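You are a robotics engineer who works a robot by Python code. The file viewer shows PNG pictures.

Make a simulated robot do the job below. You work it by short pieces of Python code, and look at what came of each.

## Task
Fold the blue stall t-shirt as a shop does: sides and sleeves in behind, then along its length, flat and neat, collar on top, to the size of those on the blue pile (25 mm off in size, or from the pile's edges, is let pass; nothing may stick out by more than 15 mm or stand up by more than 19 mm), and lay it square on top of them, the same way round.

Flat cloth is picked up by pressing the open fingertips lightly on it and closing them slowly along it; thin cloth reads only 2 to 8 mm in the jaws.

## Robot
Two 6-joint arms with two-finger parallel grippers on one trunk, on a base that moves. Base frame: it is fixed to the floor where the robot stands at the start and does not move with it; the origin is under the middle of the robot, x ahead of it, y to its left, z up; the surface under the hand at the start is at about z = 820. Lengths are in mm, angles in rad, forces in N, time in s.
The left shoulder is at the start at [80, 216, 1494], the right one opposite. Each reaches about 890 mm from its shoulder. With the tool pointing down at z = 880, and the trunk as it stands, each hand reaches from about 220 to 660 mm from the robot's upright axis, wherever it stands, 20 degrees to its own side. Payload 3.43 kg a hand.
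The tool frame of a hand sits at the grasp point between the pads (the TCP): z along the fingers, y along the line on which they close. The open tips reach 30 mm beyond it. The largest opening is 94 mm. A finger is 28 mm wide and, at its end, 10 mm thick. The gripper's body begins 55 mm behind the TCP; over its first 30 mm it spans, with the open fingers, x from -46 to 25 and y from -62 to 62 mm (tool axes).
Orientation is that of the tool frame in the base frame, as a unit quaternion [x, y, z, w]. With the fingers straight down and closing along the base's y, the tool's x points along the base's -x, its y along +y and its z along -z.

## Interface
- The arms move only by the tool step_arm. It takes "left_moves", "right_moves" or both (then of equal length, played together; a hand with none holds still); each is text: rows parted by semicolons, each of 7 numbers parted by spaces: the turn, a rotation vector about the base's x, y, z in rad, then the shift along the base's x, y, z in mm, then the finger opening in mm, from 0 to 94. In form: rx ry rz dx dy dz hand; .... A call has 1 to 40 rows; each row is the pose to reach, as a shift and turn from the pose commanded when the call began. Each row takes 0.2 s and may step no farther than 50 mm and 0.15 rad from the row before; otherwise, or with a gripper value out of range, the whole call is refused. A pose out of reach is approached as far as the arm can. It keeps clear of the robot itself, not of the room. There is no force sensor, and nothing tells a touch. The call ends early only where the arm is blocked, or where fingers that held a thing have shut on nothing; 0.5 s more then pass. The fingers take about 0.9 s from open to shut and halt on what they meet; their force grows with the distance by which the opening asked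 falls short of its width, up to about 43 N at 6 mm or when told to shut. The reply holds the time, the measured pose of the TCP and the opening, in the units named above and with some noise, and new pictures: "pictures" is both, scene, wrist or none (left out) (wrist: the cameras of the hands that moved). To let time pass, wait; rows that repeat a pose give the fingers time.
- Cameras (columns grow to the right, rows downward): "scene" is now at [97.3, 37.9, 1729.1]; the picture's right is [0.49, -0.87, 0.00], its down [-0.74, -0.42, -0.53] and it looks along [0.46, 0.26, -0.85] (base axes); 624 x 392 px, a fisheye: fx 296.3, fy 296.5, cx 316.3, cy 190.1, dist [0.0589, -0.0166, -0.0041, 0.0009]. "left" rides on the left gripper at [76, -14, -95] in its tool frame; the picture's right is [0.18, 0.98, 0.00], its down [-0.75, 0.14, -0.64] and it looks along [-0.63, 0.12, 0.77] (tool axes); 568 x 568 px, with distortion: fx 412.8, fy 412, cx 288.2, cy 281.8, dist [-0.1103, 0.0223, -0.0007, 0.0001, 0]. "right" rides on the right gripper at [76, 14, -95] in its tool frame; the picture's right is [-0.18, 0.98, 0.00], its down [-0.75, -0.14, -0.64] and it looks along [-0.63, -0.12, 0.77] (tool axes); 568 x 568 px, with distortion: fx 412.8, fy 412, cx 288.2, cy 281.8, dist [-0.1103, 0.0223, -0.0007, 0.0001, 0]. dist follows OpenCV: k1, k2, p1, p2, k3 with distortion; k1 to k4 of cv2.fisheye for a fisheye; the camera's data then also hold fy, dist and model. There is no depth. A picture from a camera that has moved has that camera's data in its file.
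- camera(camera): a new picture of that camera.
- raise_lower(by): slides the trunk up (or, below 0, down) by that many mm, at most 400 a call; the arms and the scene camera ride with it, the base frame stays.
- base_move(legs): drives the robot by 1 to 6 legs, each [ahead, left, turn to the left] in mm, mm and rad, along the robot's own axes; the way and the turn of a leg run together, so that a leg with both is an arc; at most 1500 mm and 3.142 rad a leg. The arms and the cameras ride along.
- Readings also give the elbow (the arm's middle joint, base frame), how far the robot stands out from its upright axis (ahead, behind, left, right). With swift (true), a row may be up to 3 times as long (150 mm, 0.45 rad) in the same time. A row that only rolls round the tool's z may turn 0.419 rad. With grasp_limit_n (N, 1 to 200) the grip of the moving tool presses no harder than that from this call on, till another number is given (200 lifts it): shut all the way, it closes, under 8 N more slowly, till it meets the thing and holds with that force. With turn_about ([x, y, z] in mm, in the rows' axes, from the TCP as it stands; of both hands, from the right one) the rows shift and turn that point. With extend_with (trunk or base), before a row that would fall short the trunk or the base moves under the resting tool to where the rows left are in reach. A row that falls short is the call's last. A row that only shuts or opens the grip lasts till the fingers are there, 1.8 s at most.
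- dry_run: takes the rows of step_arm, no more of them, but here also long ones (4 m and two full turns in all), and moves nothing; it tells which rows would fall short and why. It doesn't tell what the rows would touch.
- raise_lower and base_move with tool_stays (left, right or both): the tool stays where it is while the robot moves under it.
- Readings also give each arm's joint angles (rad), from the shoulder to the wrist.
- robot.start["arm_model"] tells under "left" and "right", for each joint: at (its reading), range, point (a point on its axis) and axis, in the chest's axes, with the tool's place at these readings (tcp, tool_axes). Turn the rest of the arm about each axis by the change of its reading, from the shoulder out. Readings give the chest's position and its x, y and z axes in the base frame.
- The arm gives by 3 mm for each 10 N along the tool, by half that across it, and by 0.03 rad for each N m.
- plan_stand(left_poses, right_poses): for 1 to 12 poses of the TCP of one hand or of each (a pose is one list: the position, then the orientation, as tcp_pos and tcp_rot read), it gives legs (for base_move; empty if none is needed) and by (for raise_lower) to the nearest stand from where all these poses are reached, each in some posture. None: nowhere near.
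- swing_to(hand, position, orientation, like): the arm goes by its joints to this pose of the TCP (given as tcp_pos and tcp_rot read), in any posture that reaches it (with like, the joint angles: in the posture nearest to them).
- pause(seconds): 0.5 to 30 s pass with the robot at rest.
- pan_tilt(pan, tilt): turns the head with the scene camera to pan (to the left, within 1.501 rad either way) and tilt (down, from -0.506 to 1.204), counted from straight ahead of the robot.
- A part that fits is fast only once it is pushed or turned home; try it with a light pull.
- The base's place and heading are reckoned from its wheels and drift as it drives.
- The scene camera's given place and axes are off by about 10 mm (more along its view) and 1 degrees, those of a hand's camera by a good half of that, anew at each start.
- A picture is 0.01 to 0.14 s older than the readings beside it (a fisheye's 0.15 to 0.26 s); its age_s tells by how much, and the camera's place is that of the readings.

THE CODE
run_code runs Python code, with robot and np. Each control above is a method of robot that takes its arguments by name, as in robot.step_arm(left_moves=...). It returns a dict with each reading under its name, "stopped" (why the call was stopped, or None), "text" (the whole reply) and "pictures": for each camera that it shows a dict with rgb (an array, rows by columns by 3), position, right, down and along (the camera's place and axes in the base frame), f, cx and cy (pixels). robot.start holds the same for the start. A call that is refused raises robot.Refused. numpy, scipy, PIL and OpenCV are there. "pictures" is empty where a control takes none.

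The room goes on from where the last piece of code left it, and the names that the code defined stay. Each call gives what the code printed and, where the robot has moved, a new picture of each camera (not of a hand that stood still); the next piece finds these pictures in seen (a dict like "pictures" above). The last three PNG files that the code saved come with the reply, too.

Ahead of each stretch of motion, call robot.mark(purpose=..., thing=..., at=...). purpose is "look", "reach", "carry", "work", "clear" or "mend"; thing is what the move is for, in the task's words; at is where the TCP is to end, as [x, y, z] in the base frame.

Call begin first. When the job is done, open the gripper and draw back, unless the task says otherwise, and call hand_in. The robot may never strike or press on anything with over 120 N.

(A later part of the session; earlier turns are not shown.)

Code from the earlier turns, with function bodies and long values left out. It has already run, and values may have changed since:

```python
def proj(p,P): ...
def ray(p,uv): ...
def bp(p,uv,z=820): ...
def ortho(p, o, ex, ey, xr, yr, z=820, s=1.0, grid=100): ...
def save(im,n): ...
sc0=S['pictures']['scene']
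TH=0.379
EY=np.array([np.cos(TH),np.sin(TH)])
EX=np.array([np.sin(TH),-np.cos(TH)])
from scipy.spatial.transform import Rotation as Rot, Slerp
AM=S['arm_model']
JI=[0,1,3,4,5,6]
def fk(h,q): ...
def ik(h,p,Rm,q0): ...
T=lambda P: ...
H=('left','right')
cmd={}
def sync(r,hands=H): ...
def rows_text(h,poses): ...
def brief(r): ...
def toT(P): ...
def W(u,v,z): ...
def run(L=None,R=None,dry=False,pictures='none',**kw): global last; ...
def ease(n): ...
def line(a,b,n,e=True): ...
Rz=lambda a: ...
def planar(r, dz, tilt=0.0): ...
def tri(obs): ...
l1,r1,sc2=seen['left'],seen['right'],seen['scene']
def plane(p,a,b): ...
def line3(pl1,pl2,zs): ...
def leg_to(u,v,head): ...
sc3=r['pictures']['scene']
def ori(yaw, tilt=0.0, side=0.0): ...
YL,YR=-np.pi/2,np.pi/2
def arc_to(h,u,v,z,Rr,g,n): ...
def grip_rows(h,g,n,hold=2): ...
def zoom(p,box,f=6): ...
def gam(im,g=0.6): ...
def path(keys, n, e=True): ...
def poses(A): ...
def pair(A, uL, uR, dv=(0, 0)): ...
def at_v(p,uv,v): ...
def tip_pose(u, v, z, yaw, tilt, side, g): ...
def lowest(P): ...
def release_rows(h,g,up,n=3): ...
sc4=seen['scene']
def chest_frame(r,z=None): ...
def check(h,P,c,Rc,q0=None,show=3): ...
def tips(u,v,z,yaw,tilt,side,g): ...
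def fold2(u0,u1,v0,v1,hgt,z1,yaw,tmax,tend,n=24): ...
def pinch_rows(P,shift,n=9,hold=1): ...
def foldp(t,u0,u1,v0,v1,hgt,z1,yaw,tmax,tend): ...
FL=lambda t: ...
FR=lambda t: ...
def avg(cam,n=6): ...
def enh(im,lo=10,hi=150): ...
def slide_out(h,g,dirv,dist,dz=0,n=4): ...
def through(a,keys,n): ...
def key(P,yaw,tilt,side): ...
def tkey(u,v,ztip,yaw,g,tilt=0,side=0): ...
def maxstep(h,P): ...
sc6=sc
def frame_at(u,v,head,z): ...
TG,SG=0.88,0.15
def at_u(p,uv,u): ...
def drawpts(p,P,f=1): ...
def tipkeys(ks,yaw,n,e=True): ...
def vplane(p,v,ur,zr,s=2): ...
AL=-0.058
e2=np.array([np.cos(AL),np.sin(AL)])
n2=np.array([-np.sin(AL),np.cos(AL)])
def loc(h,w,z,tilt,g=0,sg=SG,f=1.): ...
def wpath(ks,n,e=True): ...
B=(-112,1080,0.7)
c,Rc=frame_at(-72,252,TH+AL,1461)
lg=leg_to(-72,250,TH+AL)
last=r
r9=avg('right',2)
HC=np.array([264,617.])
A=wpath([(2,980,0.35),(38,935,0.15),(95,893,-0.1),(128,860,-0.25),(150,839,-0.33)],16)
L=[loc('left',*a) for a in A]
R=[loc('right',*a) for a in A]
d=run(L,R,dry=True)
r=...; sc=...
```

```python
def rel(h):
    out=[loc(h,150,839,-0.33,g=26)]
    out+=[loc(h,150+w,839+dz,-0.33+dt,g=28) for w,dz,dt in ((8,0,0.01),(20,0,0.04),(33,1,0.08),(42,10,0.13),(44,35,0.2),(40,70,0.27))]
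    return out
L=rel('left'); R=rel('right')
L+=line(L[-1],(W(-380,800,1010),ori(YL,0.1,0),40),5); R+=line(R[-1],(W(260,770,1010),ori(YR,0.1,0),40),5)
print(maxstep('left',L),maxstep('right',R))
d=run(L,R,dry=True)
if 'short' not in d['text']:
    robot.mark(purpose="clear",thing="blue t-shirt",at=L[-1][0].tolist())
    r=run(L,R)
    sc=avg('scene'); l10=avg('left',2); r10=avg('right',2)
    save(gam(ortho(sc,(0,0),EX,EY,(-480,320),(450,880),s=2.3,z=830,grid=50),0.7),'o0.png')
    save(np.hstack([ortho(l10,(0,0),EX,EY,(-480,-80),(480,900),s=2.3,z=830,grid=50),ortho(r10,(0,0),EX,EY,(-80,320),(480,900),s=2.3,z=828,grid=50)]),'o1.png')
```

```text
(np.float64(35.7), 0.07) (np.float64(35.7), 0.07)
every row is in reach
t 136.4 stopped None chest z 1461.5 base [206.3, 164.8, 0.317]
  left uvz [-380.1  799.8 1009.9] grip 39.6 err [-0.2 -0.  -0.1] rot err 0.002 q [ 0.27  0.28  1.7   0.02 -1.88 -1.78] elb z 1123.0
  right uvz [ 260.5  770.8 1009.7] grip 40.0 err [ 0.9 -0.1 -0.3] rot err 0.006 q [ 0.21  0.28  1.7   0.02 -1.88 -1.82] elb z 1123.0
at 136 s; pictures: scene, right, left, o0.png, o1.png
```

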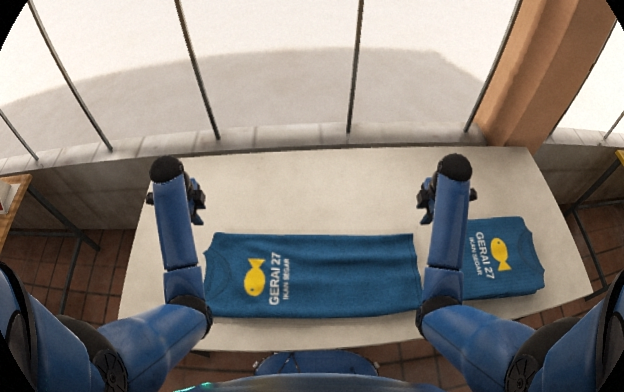

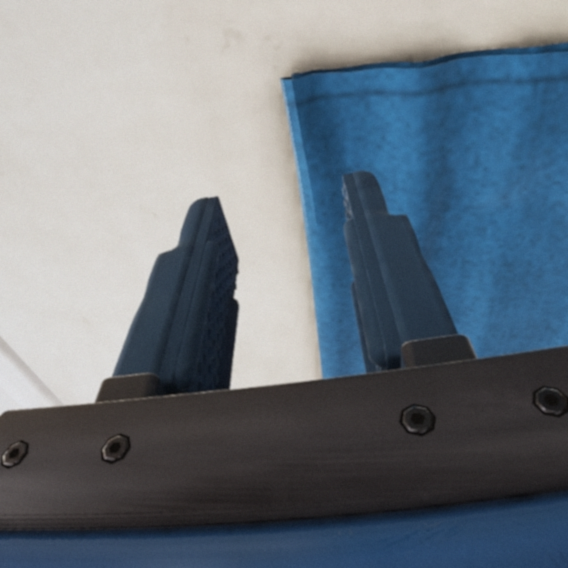

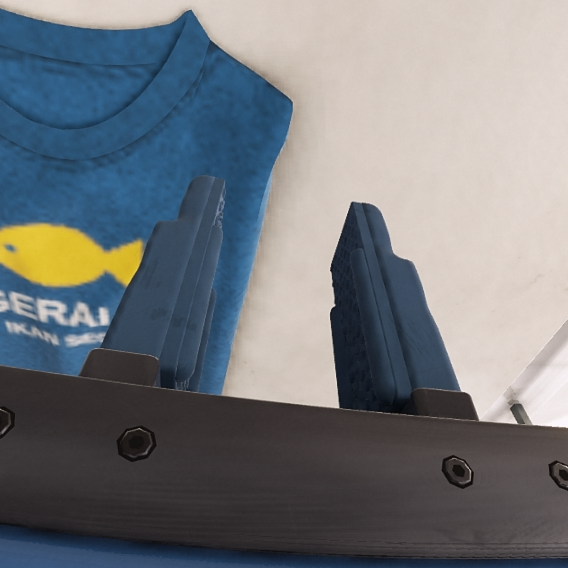

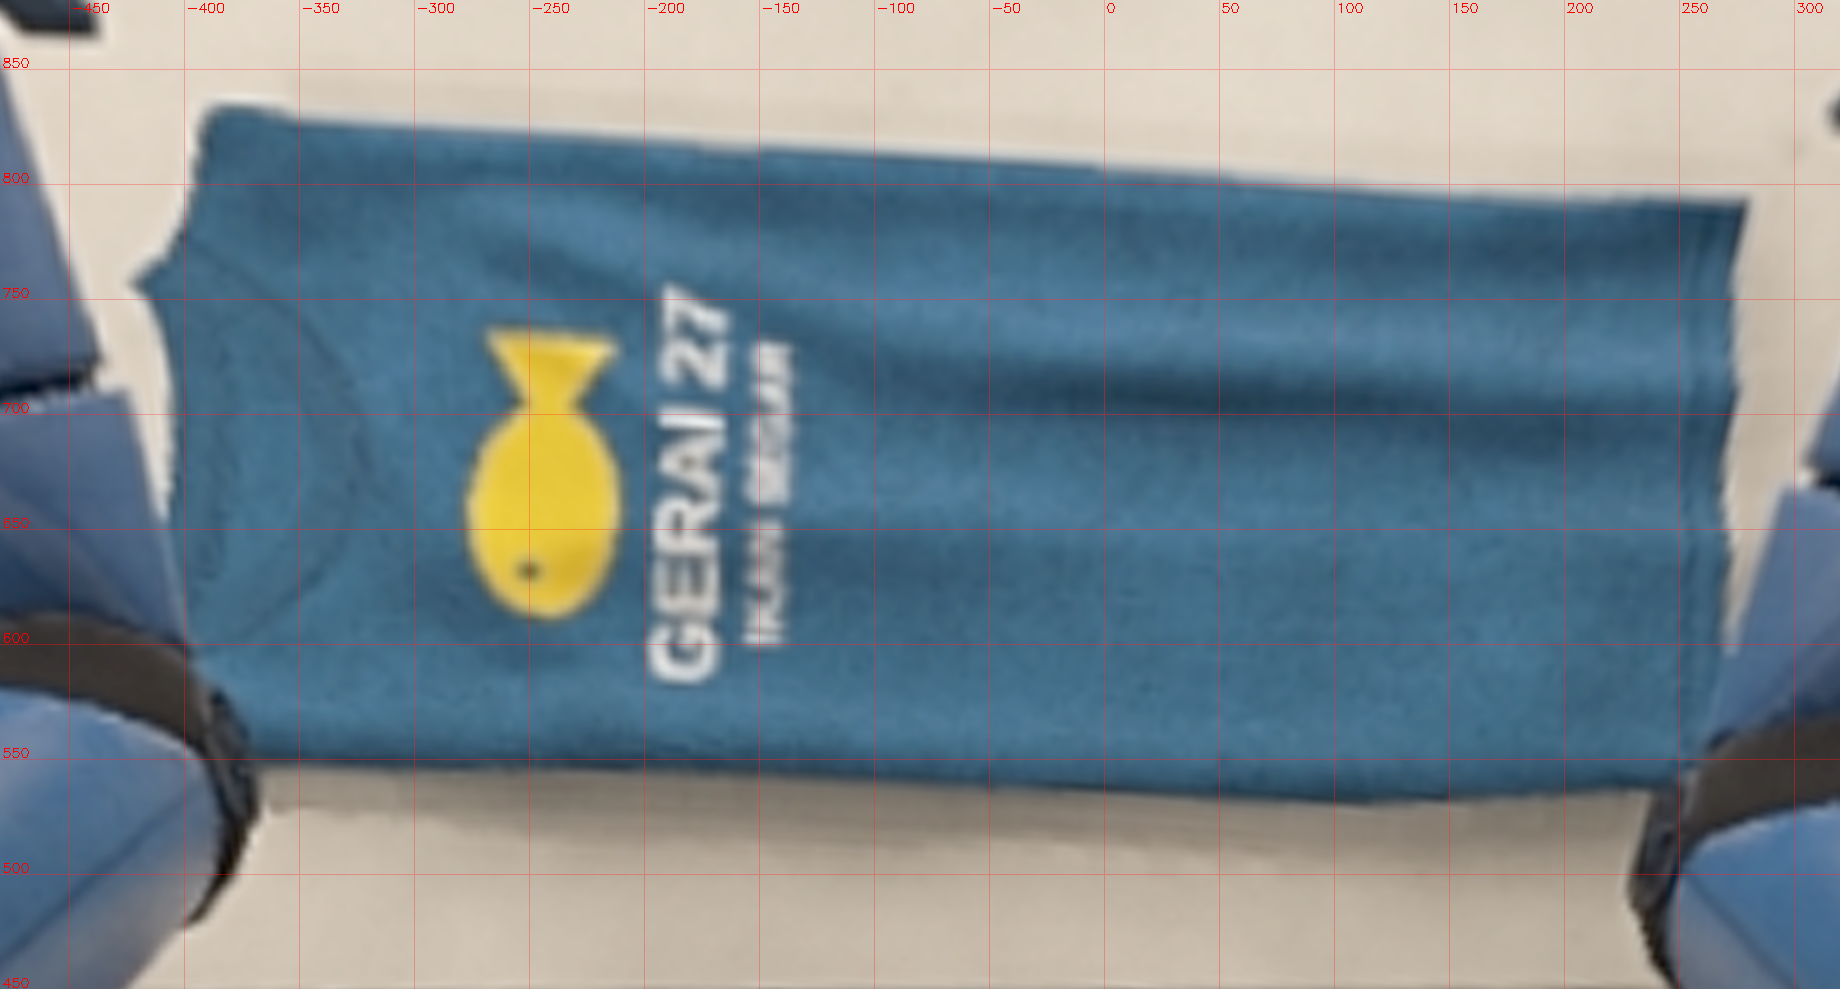

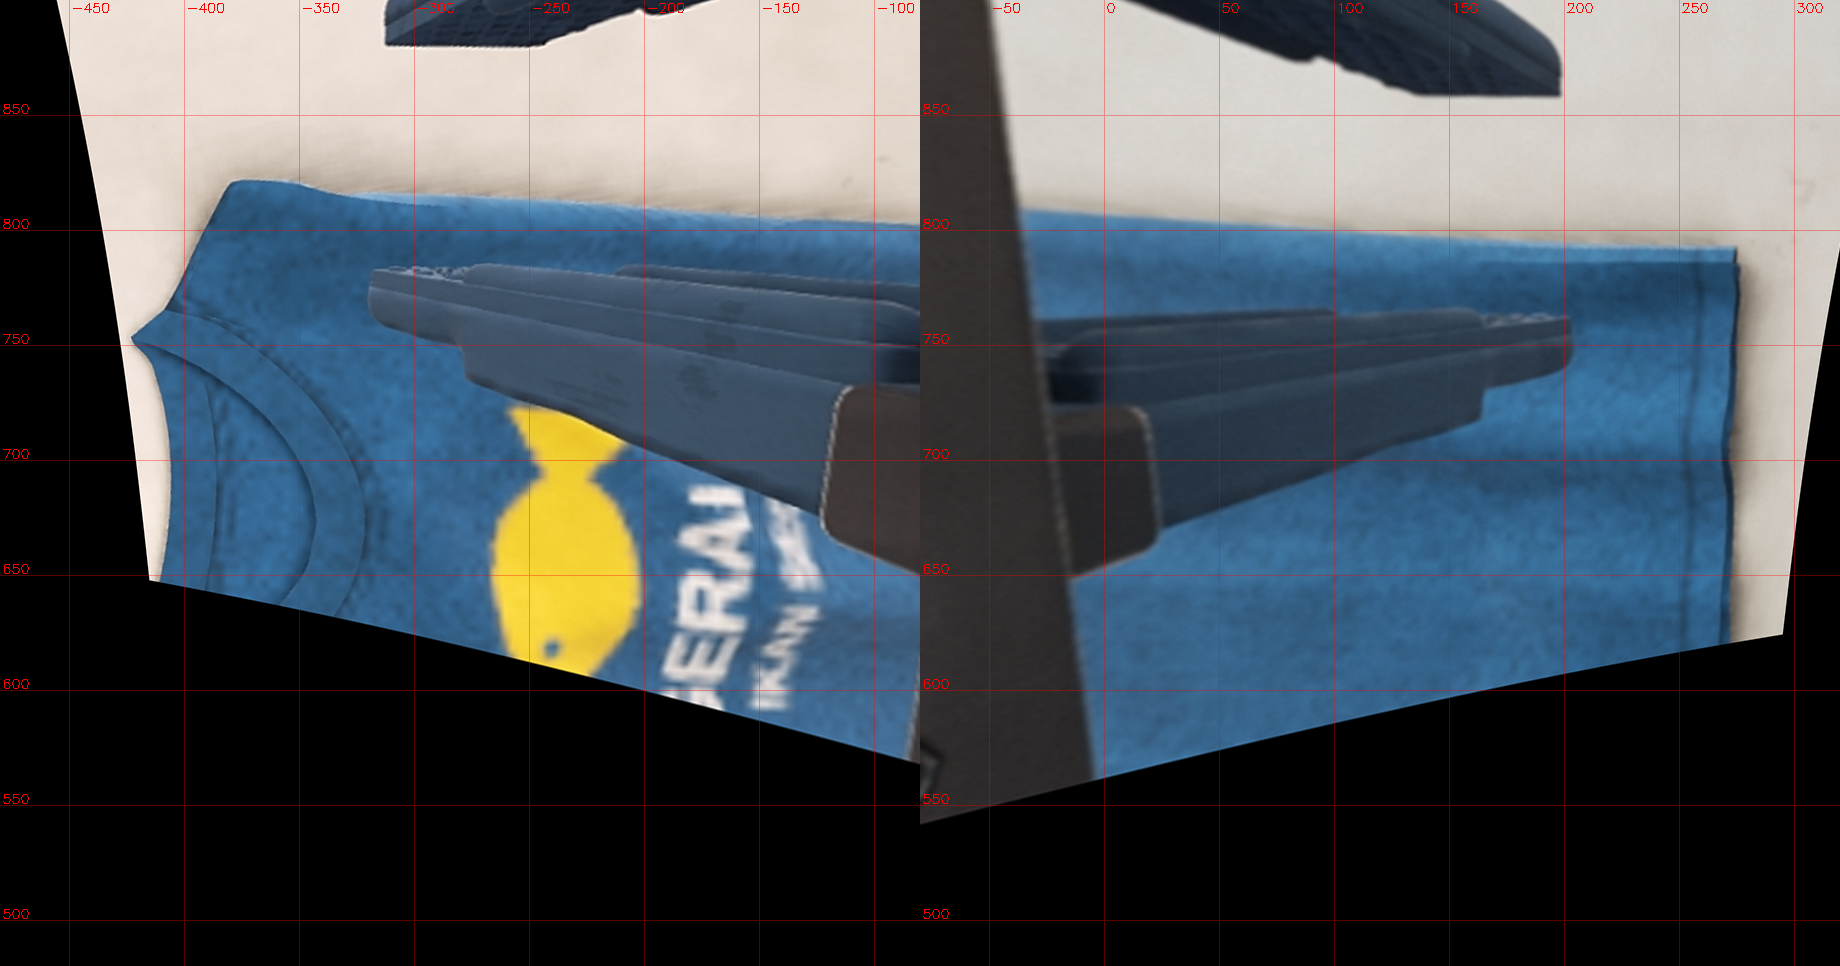

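```python
sc10=sc
views=[sc2,sc3,sc4,sc6]
save(np.vstack([np.hstack([gam(ortho(p,(0,0),EX,EY,(340,780),(480,860),s=2,z=868,grid=50),0.7) for p in views[:2]]),np.hstack([gam(ortho(p,(0,0),EX,EY,(340,780),(480,860),s=2,z=868,grid=50),0.7) for p in [sc4,sc10]])]),'o0.png')
def fish(p,box,z):
    im=ortho(p,(0,0),EX,EY,box[0],box[1],s=2,z=z,grid=0).astype(int); m=(im[...,0]>im[...,2]+70)&(im[...,1]>im[...,2]+50)
    ys,xs=np.nonzero(m); return box[0][0]+xs.mean()/2, box[1][1]-ys.mean()/2, m.sum()/4
print('flat',fish(sc3,((-350,-150),(700,950)),824),fish(sc0,((-350,-150),(700,950)),824))
for z in (855,865,875,885): print(z,[np.round(fish(p,((480,660),(560,800)),z)).tolist() for p in (sc0,sc2,sc3,sc4,sc10)])
```

```text
flat (np.float64(-261.69145428622346), np.float64(820.4101096061308), np.float64(5611.0)) (np.float64(-263.1303355037077), np.float64(821.2821712787122), np.float64(5529.0))
855 [[574.0, 681.0, 5721.0], [574.0, 688.0, 5490.0], [577.0, 673.0, 5752.0], [577.0, 670.0, 5742.0], [575.0, 675.0, 5788.0]]
865 [[568.0, 674.0, 5589.0], [568.0, 680.0, 5360.0], [570.0, 669.0, 5623.0], [570.0, 666.0, 5614.0], [567.0, 672.0, 5654.0]]
875 [[561.0, 668.0, 5460.0], [562.0, 673.0, 5238.0], [562.0, 666.0, 5494.0], [562.0, 663.0, 5486.0], [560.0, 668.0, 5518.0]]
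885 [[555.0, 661.0, 5332.0], [556.0, 666.0, 5113.0], [555.0, 662.0, 5364.0], [555.0, 660.0, 5357.0], [552.0, 664.0, 5386.0]]
at 136 s; pictures: o0.png
```

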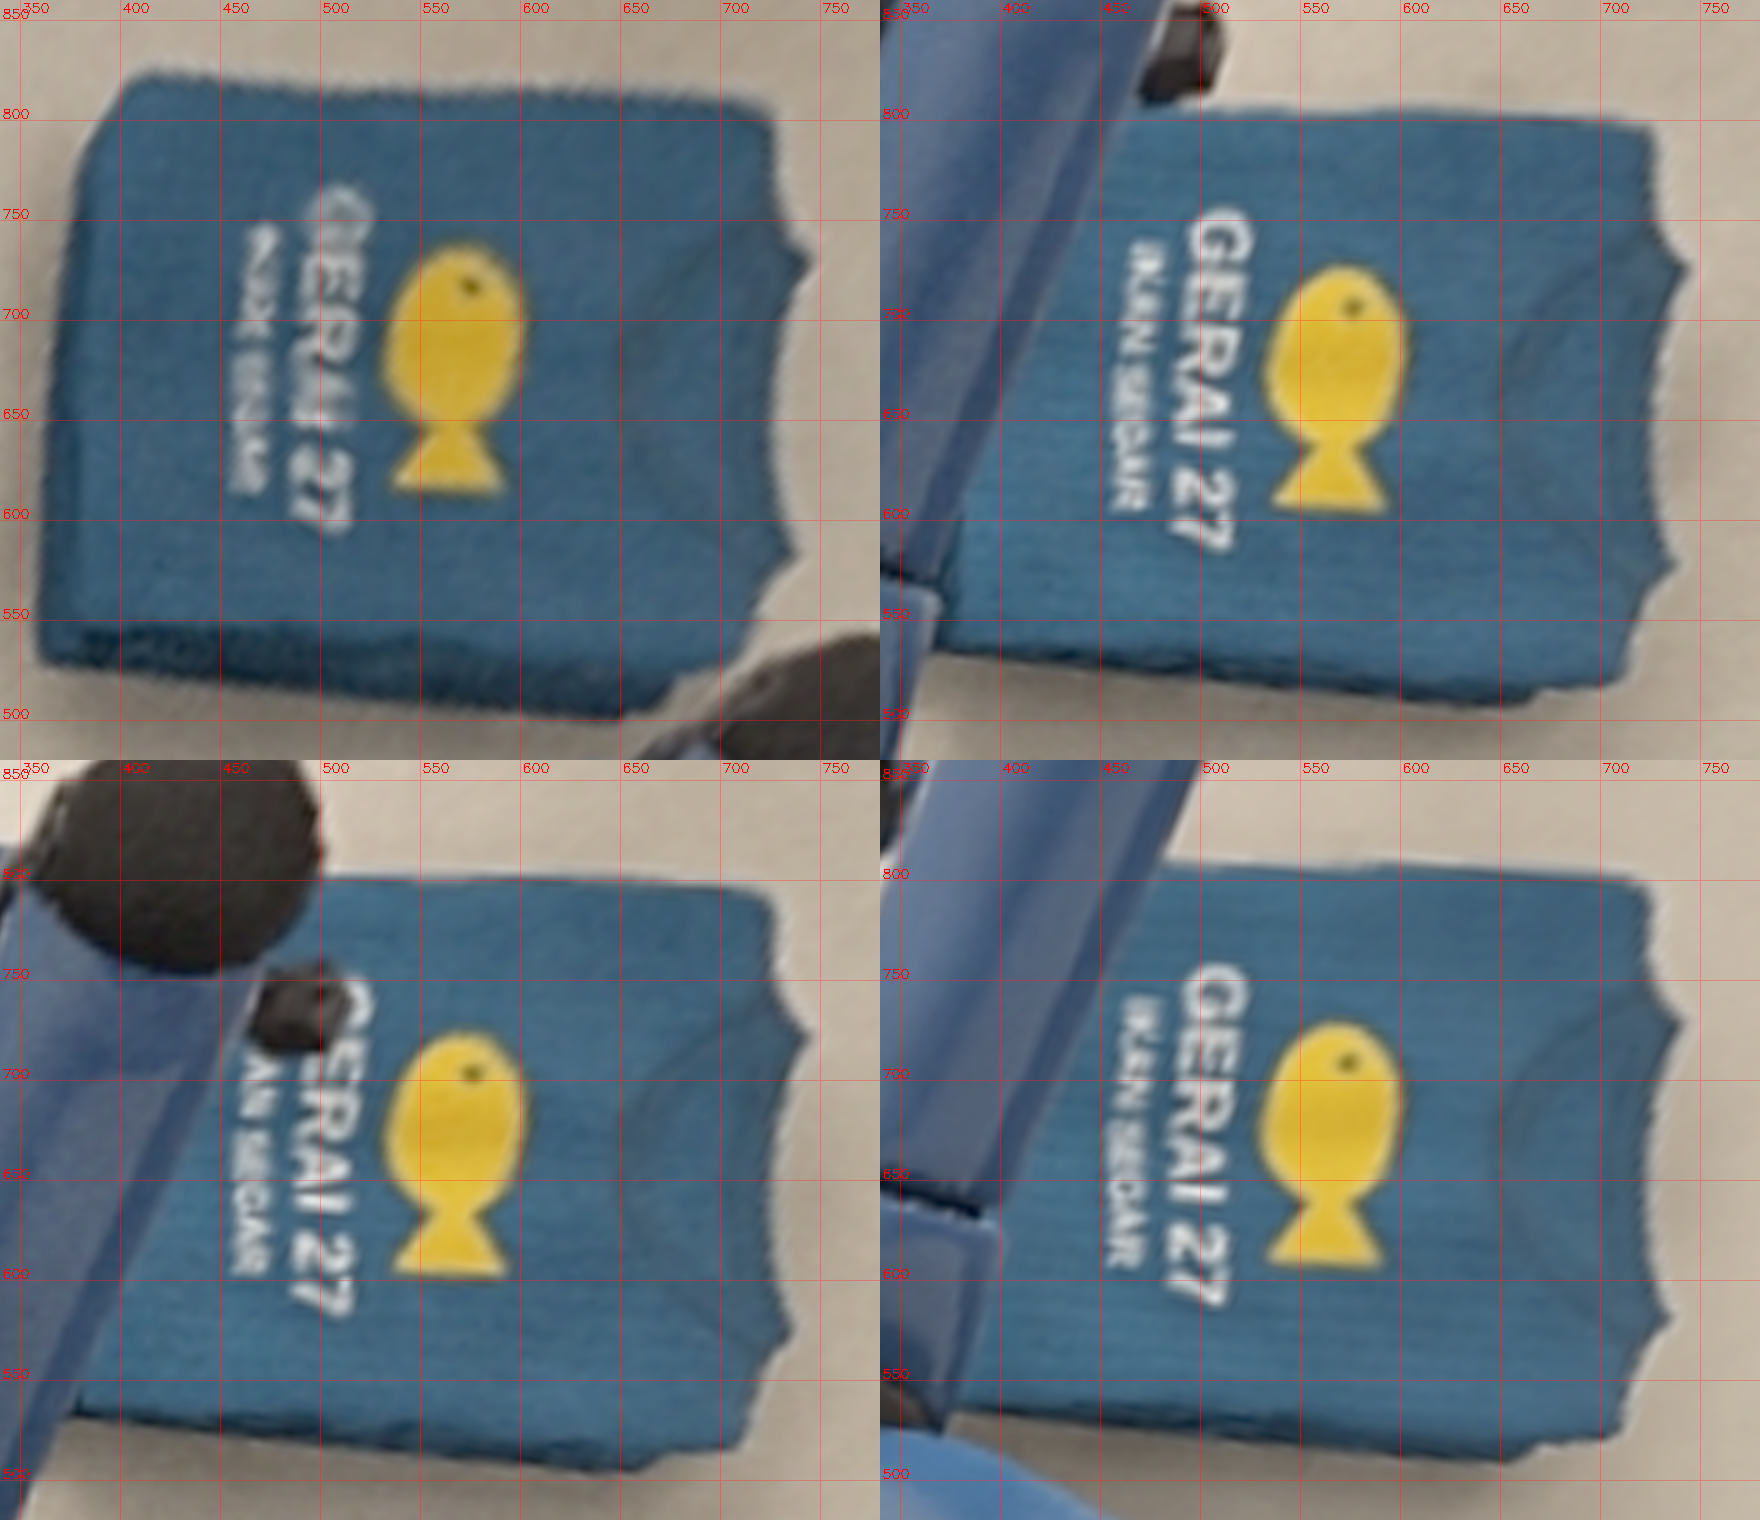

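```python
def ridge(cu,cv,z,phi,tilt,half,g=0):
    e=np.array([np.cos(phi),np.sin(phi)]); out={}
    for h,s,y in (('left',-1,YL),('right',1,YR)):
        p=np.array([cu,cv])+s*half*e; Rr=Rz(phi)*ori(y,tilt,0)
        out[h]=(W(p[0],p[1],z)-Rr.apply([0,0,30]),Rr,g)
    return out
def segd(a,b,c,d):
    t=np.linspace(0,1,12)[:,None]; return np.linalg.norm((a+(b-a)*t)[:,None]-(c+(d-c)*t)[None],axis=2).min()
LO={h:np.array([AM[h]['range'][j][0] for j in JI]) for h in H}; HI={h:np.array([AM[h]['range'][j][1] for j in JI]) for h in H}
def evalpath(P,u,v,psi,z,verbose=False):
    c,Rc=frame_at(u,v,TH+psi,z); q={h:np.array([0,0.2,1.6,0,-1.7,-1.6]) for h in H}; worst=dict(err=0,clear=1e3,q5=9,elb=1e3,q4min=9,q4max=0,q1=0,q5min=9)
    for D in P:
        S_={}
        for h in H:
            q[h],e=ik(h,Rc.T@(D[h][0]-c),Rc.T@D[h][1].as_matrix(),q[h]); t,_,pts=fk(h,q[h]); S_[h]=[(pts[1],pts[2]),(pts[2],pts[4]),(pts[4],pts[4]+(t-pts[4])*0.6)]
            worst['err']=max(worst['err'],e); worst['q5']=min(worst['q5'],2.007-abs(q[h][4])); worst['q5min']=min(worst['q5min'],abs(q[h][4])); worst['elb']=min(worst['elb'],np.hypot(*pts[2][:2])); worst['q4min']=min(worst['q4min'],q[h][2]); worst['q4max']=max(worst['q4max'],q[h][2]); worst['q1']=min(worst['q1'],q[h][0])
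        cl=min(segd(*a,*b) for a in S_['left'] for b in S_['right']); worst['clear']=min(worst['clear'],cl)
        if verbose: print(q['left'].round(2),q['right'].round(2),round(cl))
    return {k:round(float(x),2) for k,x in worst.items()}
PA=np.pi/2-0.051; PB=-np.pi/2-0.06
ax=np.array([np.cos(-0.051),np.sin(-0.051)]); C0=np.array([-60,671.])
peel=[(0,824,0),(15,880,0.15),(80,970,0.5),(180,1080,0.85),(270,1180,1.05),(290,1250,1.1)]
PAth=[ridge(*(C0-d*ax),z,PA,t,110) for d,z,t in peel]
for psi in (0.4,0.7,1.0):
    for u in (-80,20,120):
        print('A',psi,u,evalpath(PAth,u,230,psi,1461))
bx=np.array([np.cos(-0.06),np.sin(-0.06)]); C1=np.array([386,675.])
lay=[(380,1250,1.1),(345,1205,1.05),(230,1100,0.9),(110,980,0.75),(22,893,0.7),(-30,900,0.7)]
PBth=[ridge(*(C1+d*bx),z,PB,t,110) for d,z,t in lay]
for psi in (-0.5,-0.8,-1.1):
    for u in (50,150,250):
        print('B',psi,u,evalpath(PBth,u,230,psi,1461))
```

```text
A 0.4 -80 {'err': 80.84, 'clear': 76.0, 'q5': -0.0, 'elb': 176.65, 'q4min': 1.33, 'q4max': 2.16, 'q1': -1.07, 'q5min': 1.51}
A 0.4 20 {'err': 38.14, 'clear': 118.56, 'q5': -0.0, 'elb': 205.92, 'q4min': 1.14, 'q4max': 2.24, 'q1': -0.87, 'q5min': 1.34}
A 0.4 120 {'err': 0.0, 'clear': 146.18, 'q5': 0.04, 'elb': 222.86, 'q4min': 0.77, 'q4max': 2.25, 'q1': -0.62, 'q5min': 1.15}
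A 0.7 -80 {'err': 50.94, 'clear': 54.54, 'q5': -0.0, 'elb': 140.47, 'q4min': 1.1, 'q4max': 2.09, 'q1': -1.27, 'q5min': 1.45}
A 0.7 20 {'err': 14.54, 'clear': 105.81, 'q5': -0.0, 'elb': 174.16, 'q4min': 1.29, 'q4max': 2.01, 'q1': -1.08, 'q5min': 1.44}
A 0.7 120 {'err': 0.0, 'clear': 142.47, 'q5': 0.1, 'elb': 202.09, 'q4min': 1.18, 'q4max': 2.01, 'q1': -0.85, 'q5min': 1.27}
A 1.0 -80 {'err': 15.92, 'clear': 18.15, 'q5': -0.0, 'elb': 103.62, 'q4min': 0.86, 'q4max': 2.25, 'q1': -1.46, 'q5min': 1.36}
A 1.0 20 {'err': 0.0, 'clear': 78.06, 'q5': 0.06, 'elb': 140.43, 'q4min': 1.05, 'q4max': 2.11, 'q1': -1.27, 'q5min': 1.43}
A 1.0 120 {'err': 0.0, 'clear': 126.38, 'q5': 0.2, 'elb': 174.24, 'q4min': 1.1, 'q4max': 1.9, 'q1': -1.07, 'q5min': 1.39}
B -0.5 50 {'err': 78.4, 'clear': 132.58, 'q5': 0.23, 'elb': 216.19, 'q4min': 0.23, 'q4max': 1.93, 'q1': -0.71, 'q5min': 0.61}
B -0.5 150 {'err': 0.0, 'clear': 96.59, 'q5': 0.11, 'elb': 193.24, 'q4min': 0.32, 'q4max': 2.08, 'q1': -0.94, 'q5min': 0.79}
B -0.5 250 {'err': 13.22, 'clear': 52.55, 'q5': -0.0, 'elb': 163.6, 'q4min': 1.18, 'q4max': 2.19, 'q1': -1.13, 'q5min': 1.18}
B -0.8 50 {'err': 14.78, 'clear': 119.6, 'q5': 0.32, 'elb': 192.77, 'q4min': 0.23, 'q4max': 1.68, 'q1': -0.93, 'q5min': 0.68}
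B -0.8 150 {'err': 0.0, 'clear': 77.05, 'q5': 0.19, 'elb': 162.12, 'q4min': 1.12, 'q4max': 1.82, 'q1': -1.14, 'q5min': 1.09}
B -0.8 250 {'err': 6.85, 'clear': 27.54, 'q5': 0.03, 'elb': 130.42, 'q4min': 0.93, 'q4max': 1.94, 'q1': -1.33, 'q5min': 1.32}
B -1.1 50 {'err': 0.0, 'clear': 96.77, 'q5': 0.45, 'elb': 164.81, 'q4min': 0.99, 'q4max': 1.53, 'q1': -1.14, 'q5min': 1.01}
B -1.1 150 {'err': 0.0, 'clear': 46.15, 'q5': 0.3, 'elb': 128.85, 'q4min': 0.92, 'q4max': 1.72, 'q1': -1.34, 'q5min': 1.26}
B -1.1 250 {'err': 35.8, 'clear': 8.84, 'q5': 0.14, 'elb': 100.37, 'q4min': 0.65, 'q4max': 1.95, 'q1': -1.51, 'q5min': 1.44}
at 136 s; pictures: none, as the robot has not moved
```

```python
lay=[(375,1245,1.25),(345,1205,1.2),(230,1100,0.95),(110,980,0.7),(22,893,0.5),(-20,900,0.45)]
PBth=[ridge(*(C1+d*bx),z,PB,t,112) for d,z,t in lay]
for psi in (-0.5,-0.65,-0.8):
    for u in (60,90,120):
        print('B',psi,u,evalpath(PBth,u,245,psi,1461))
PAth=[ridge(*(C0-d*ax),z,PA,t,112) for d,z,t in peel]
for psi in (0.55,0.7,0.85):
    for u in (140,180):
        print('A',psi,u,evalpath(PAth,u,245,psi,1461))
def emulate(P,u,v,psi):
    c,Rc=frame_at(u,v,TH+psi,1461); c0,R0=chest_frame(last); c0=np.r_[c0[:2],1461]; M=Rot.from_matrix(R0@Rc.T)
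    out={h:[(c0+M.apply(D[h][0]-c),M*D[h][1],0) for D in P] for h in H}
    return robot.dry_run(left_moves=rows_text('left',out['left']),right_moves=rows_text('right',out['right']))['text']
```

```text
B -0.5 60 {'err': 56.37, 'clear': 147.83, 'q5': 0.23, 'elb': 224.26, 'q4min': 0.23, 'q4max': 1.99, 'q1': -0.58, 'q5min': 0.54}
B -0.5 90 {'err': 32.12, 'clear': 139.25, 'q5': 0.2, 'elb': 220.45, 'q4min': 0.23, 'q4max': 2.02, 'q1': -0.67, 'q5min': 0.59}
B -0.5 120 {'err': 8.49, 'clear': 130.47, 'q5': 0.15, 'elb': 215.79, 'q4min': 0.23, 'q4max': 2.07, 'q1': -0.75, 'q5min': 0.64}
B -0.65 60 {'err': 24.67, 'clear': 144.19, 'q5': 0.26, 'elb': 215.86, 'q4min': 0.23, 'q4max': 1.87, 'q1': -0.71, 'q5min': 0.57}
B -0.65 90 {'err': 0.63, 'clear': 135.61, 'q5': 0.22, 'elb': 210.02, 'q4min': 0.23, 'q4max': 1.9, 'q1': -0.78, 'q5min': 0.62}
B -0.65 120 {'err': 0.0, 'clear': 126.54, 'q5': 0.17, 'elb': 203.6, 'q4min': 0.76, 'q4max': 1.95, 'q1': -0.86, 'q5min': 0.79}
B -0.8 60 {'err': 0.0, 'clear': 139.38, 'q5': 0.3, 'elb': 205.09, 'q4min': 0.52, 'q4max': 1.74, 'q1': -0.82, 'q5min': 0.68}
B -0.8 90 {'err': 0.0, 'clear': 130.31, 'q5': 0.26, 'elb': 197.58, 'q4min': 0.84, 'q4max': 1.78, 'q1': -0.89, 'q5min': 0.8}
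B -0.8 120 {'err': 0.0, 'clear': 120.49, 'q5': 0.21, 'elb': 189.72, 'q4min': 1.05, 'q4max': 1.82, 'q1': -0.96, 'q5min': 0.89}
A 0.55 140 {'err': 0.0, 'clear': 156.41, 'q5': 0.08, 'elb': 218.26, 'q4min': 0.99, 'q4max': 2.18, 'q1': -0.7, 'q5min': 1.18}
A 0.55 180 {'err': 0.0, 'clear': 164.65, 'q5': 0.13, 'elb': 223.89, 'q4min': 0.79, 'q4max': 2.15, 'q1': -0.58, 'q5min': 1.1}
A 0.7 140 {'err': 0.0, 'clear': 154.02, 'q5': 0.11, 'elb': 207.44, 'q4min': 1.17, 'q4max': 2.06, 'q1': -0.81, 'q5min': 1.24}
A 0.7 180 {'err': 0.0, 'clear': 163.29, 'q5': 0.16, 'elb': 215.67, 'q4min': 1.02, 'q4max': 2.03, 'q1': -0.71, 'q5min': 1.17}
A 0.85 140 {'err': 0.0, 'clear': 148.47, 'q5': 0.15, 'elb': 194.73, 'q4min': 1.31, 'q4max': 1.94, 'q1': -0.92, 'q5min': 1.3}
A 0.85 180 {'err': 0.0, 'clear': 160.03, 'q5': 0.2, 'elb': 205.05, 'q4min': 1.19, 'q4max': 1.9, 'q1': -0.82, 'q5min': 1.23}
at 136 s; pictures: none, as the robot has not moved
```

```python
def mid(u,v,psi,x=520,z=1000,t=0.4):
    f=np.array([-np.sin(psi),np.cos(psi)]); return ridge(u+x*f[0],v+x*f[1],z,psi,t,130)
print(emulate([mid(150,245,0.65)]+PAth+[mid(150,245,0.65,560,1250,1.1)],150,245,0.65))
print(emulate([mid(80,245,-0.8),mid(80,245,-0.8,560,1250,1.1)]+PBth,80,245,-0.8))
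```

```text
every row is in reach
every row is in reach
at 136 s; pictures: scene
```

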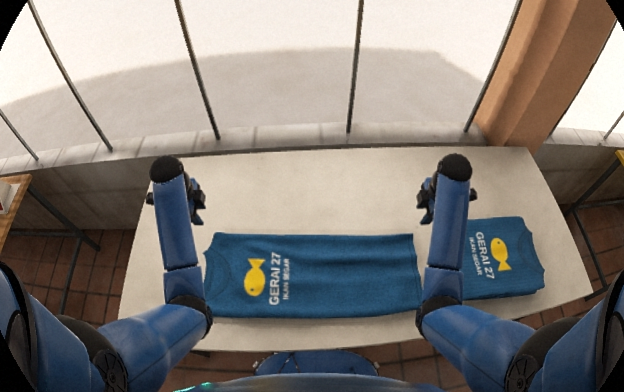

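```python
t1=emulate([mid(115,240,0.7)]+PAth+[mid(115,240,0.7,560,1250,1.1)],115,240,0.7); t2=emulate([mid(105,240,-0.78),mid(105,240,-0.78,560,1250,1.1)]+PBth,105,240,-0.78); print(t1,'|',t2)
if 'short' not in t1:
    robot.mark(purpose="reach",thing="middle of the blue t-shirt",at=PAth[0]['left'][0].tolist())
    lg=leg_to(115,240,TH+0.7); print(lg)
    r=robot.base_move(legs=[lg]); last=r; sync(r); brief(r); print(toT(np.array(r['robot x, y, heading'][:2])))
    r=robot.camera(camera='scene'); sc=avg('scene')
    save(gam(ortho(sc,(0,0),EX,EY,(-480,320),(420,880),s=2.3,z=834,grid=50),0.7),'o0.png')
    print(r.keys())
```

```text
every row is in reach | every row is in reach
[-73.9, -182.5, 0.762]
t 138.9 stopped None chest z 1461.5 base [268.2, -13.0, 1.061]
  left uvz [-478.6  440.3 1009.5] grip 39.6 err [0. 0. 0.] rot err 0.000 q [ 0.27  0.28  1.7   0.02 -1.88 -1.78] elb z 1123.0
  right uvz [  14.8  849.1 1009.6] grip 40.0 err [0. 0. 0.] rot err 0.000 q [ 0.21  0.28  1.7   0.02 -1.88 -1.82] elb z 1123.0
[111.30920853 244.35732053]
dict_keys(['stopped', 'text', 'taken', 'pictures'])
at 139 s; pictures: scene, right, left, o0.png
```

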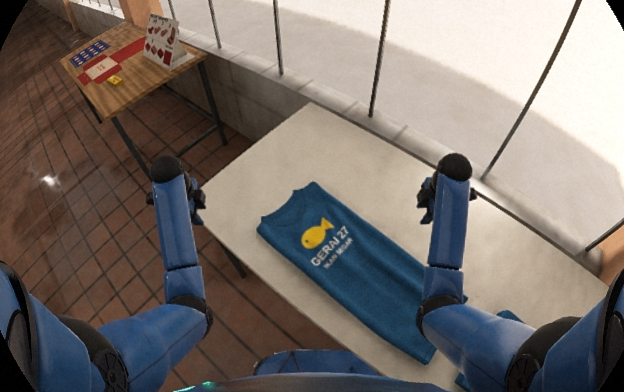

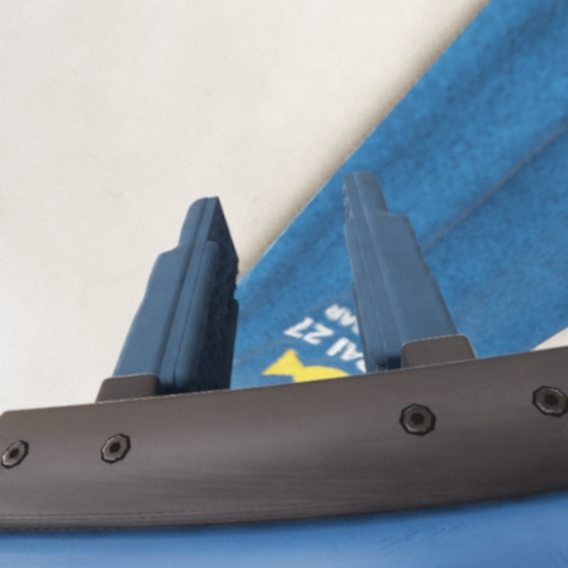

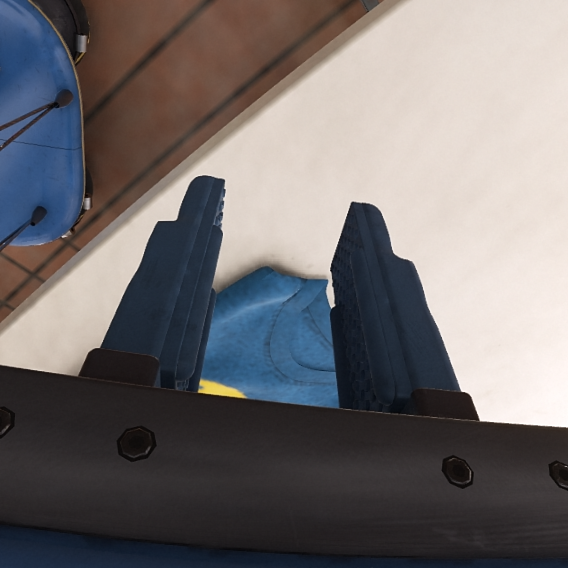

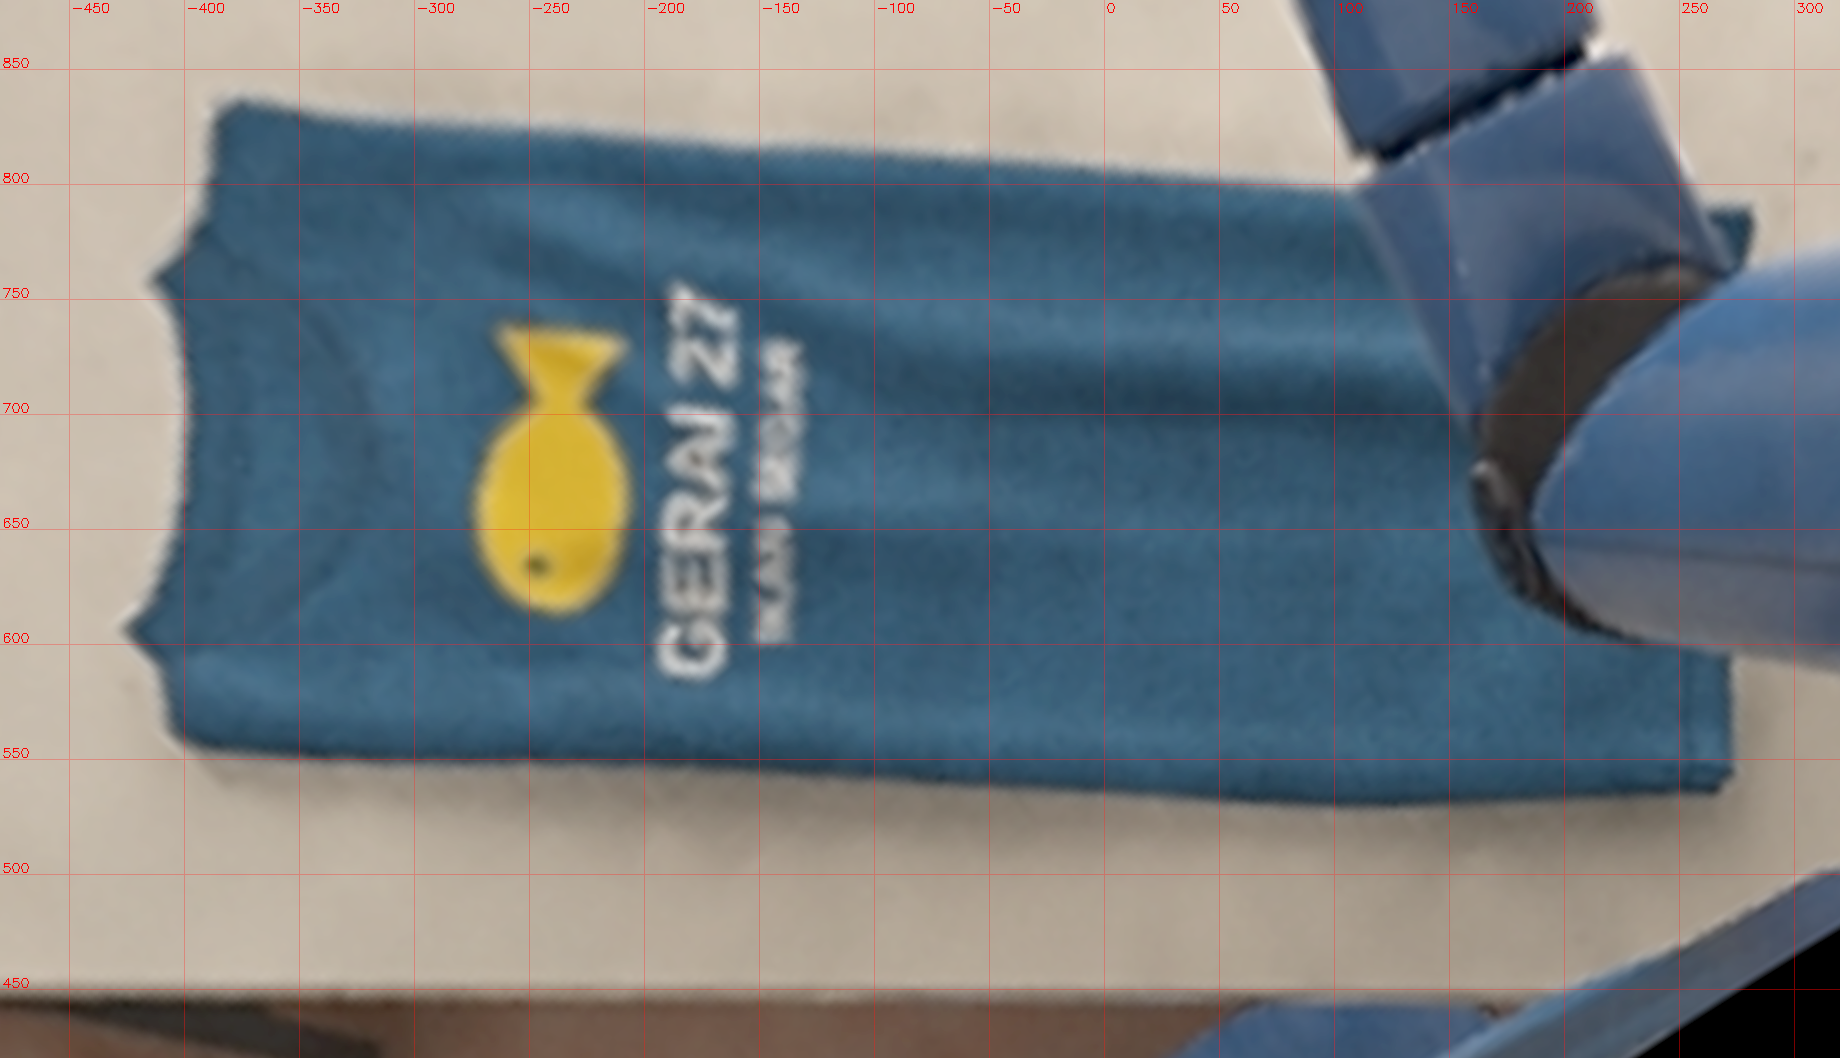

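```python
C0=np.array([-57,671.5])
D=ridge(*C0,885,PA,0,111,56)
L=line(cmd['left'],D['left'],15); R=line(cmd['right'],D['right'],15)
print(maxstep('left',L),maxstep('right',R))
d=run(L,R,dry=True)
if 'short' not in d['text']:
    r=run(L,R)
    l3=avg('left',2); r3=avg('right',2)
    save(np.hstack([ortho(l3,(0,0),EX,EY,(-240,120),(470,880),s=2.5,z=831,grid=25),ortho(r3,(0,0),EX,EY,(-240,120),(470,880),s=2.5,z=831,grid=25)]),'o1.png')
```

```text
(np.float64(37.9), 0.068) (np.float64(11.4), 0.068)
every row is in reach
t 143.1 stopped None chest z 1461.5 base [268.4, -13.3, 1.061]
  left uvz [-62.5 561.9 915. ] grip 55.6 err [1.2 0.4 0. ] rot err 0.006 q [-0.79  0.1   1.63 -0.   -1.74  0.06] elb z 1105.0
  right uvz [-50.6 782.9 915.1] grip 54.5 err [ 0.8 -0.5  0.1] rot err 0.003 q [-0.01  0.24  1.45  0.   -1.69 -2.4 ] elb z 1118.0
at 143 s; pictures: scene, right, left, o1.png
```

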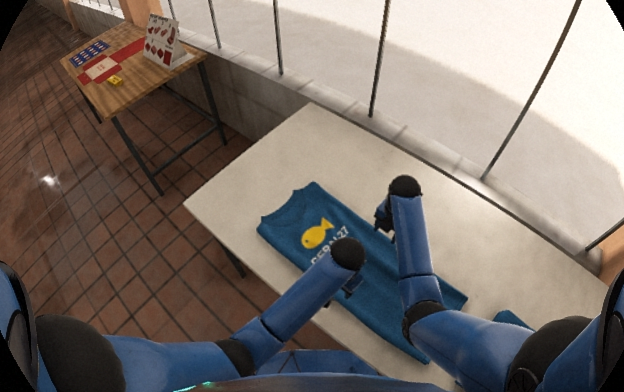

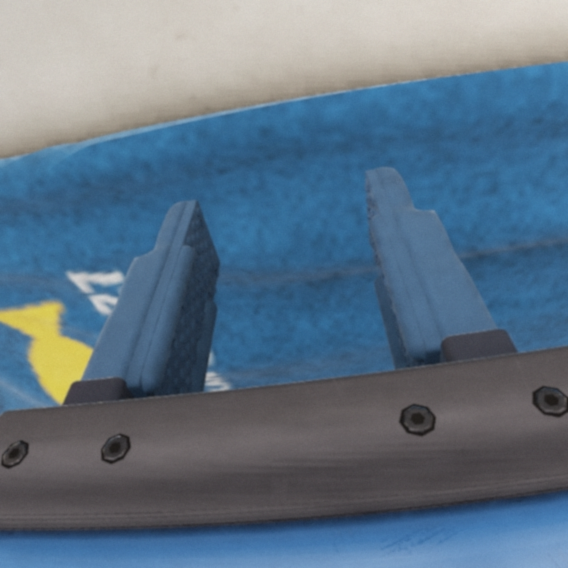

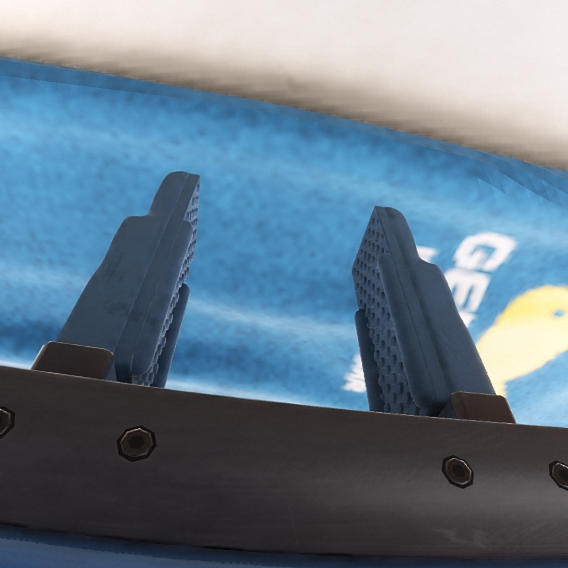

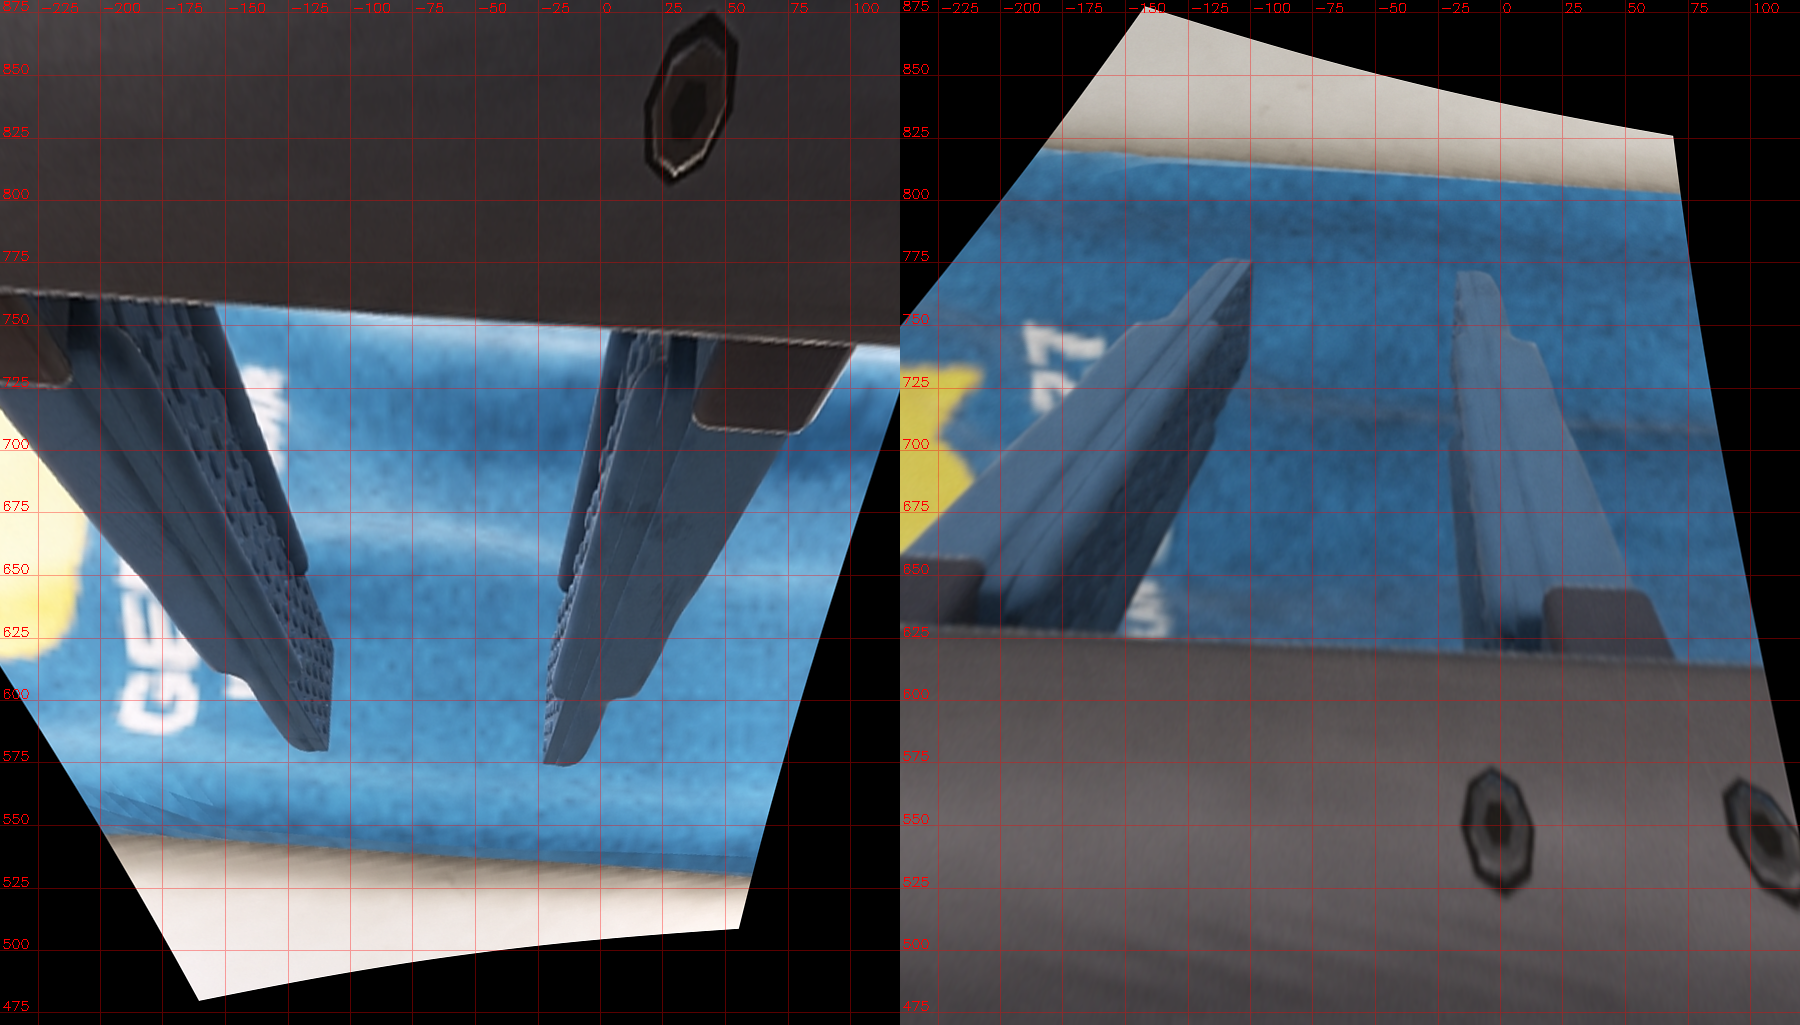

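```python
sync(last); 
C0=np.array([-60.5,675])
D=ridge(*C0,822,PA,0,111,56)
L=line(cmd['left'],D['left'],7); R=line(cmd['right'],D['right'],7)
r=run(L,R)
if all(1.0<last[h+'_tcp_pos'][2]-cmd[h][0][2]<6 for h in H):
    Ds=[ridge(*C0,822+0.05*i,PA,0,111+0.2*(i+1),max(0,56-5.6*(i+1))) for i in range(12)]
    robot.mark(purpose="work",thing="middle of the blue t-shirt",at=Ds[-1]['left'][0].tolist())
    r=run([D['left'] for D in Ds],[D['right'] for D in Ds])
    l3=avg('left',2); r3=avg('right',2)
    save(gam(np.hstack([zoom(r3,(190,100,370,260),5),zoom(l3,(200,100,380,260),5)])),'c.png')
```

```text
t 144.9 stopped None chest z 1461.8 base [268.5, -13.3, 1.061]
  left uvz [-65.6 563.6 854.9] grip 55.4 err [-0.3 -0.7  2.9] rot err 0.006 q [-0.77  0.12  1.42  0.01 -1.54  0.04] elb z 1107.0
  right uvz [-54.4 785.6 854.9] grip 54.5 err [-0.1 -0.5  2.9] rot err 0.005 q [-0.01  0.27  1.21  0.   -1.48 -2.4 ] elb z 1123.0
t 157.4 stopped None chest z 1461.5 base [268.4, -13.3, 1.061]
  left uvz [-65.9 562.6 855. ] grip 7.0 err [ 0.9 -0.   2.5] rot err 0.011 q [-0.78  0.11  1.43  0.   -1.54  0.04] elb z 1106.0
  right uvz [-54.9 787.5 855. ] grip 7.2 err [-0.8 -0.1  2.5] rot err 0.005 q [-0.01  0.28  1.21  0.   -1.48 -2.41] elb z 1123.0
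at 157 s; pictures: scene, right, left, c.png
```

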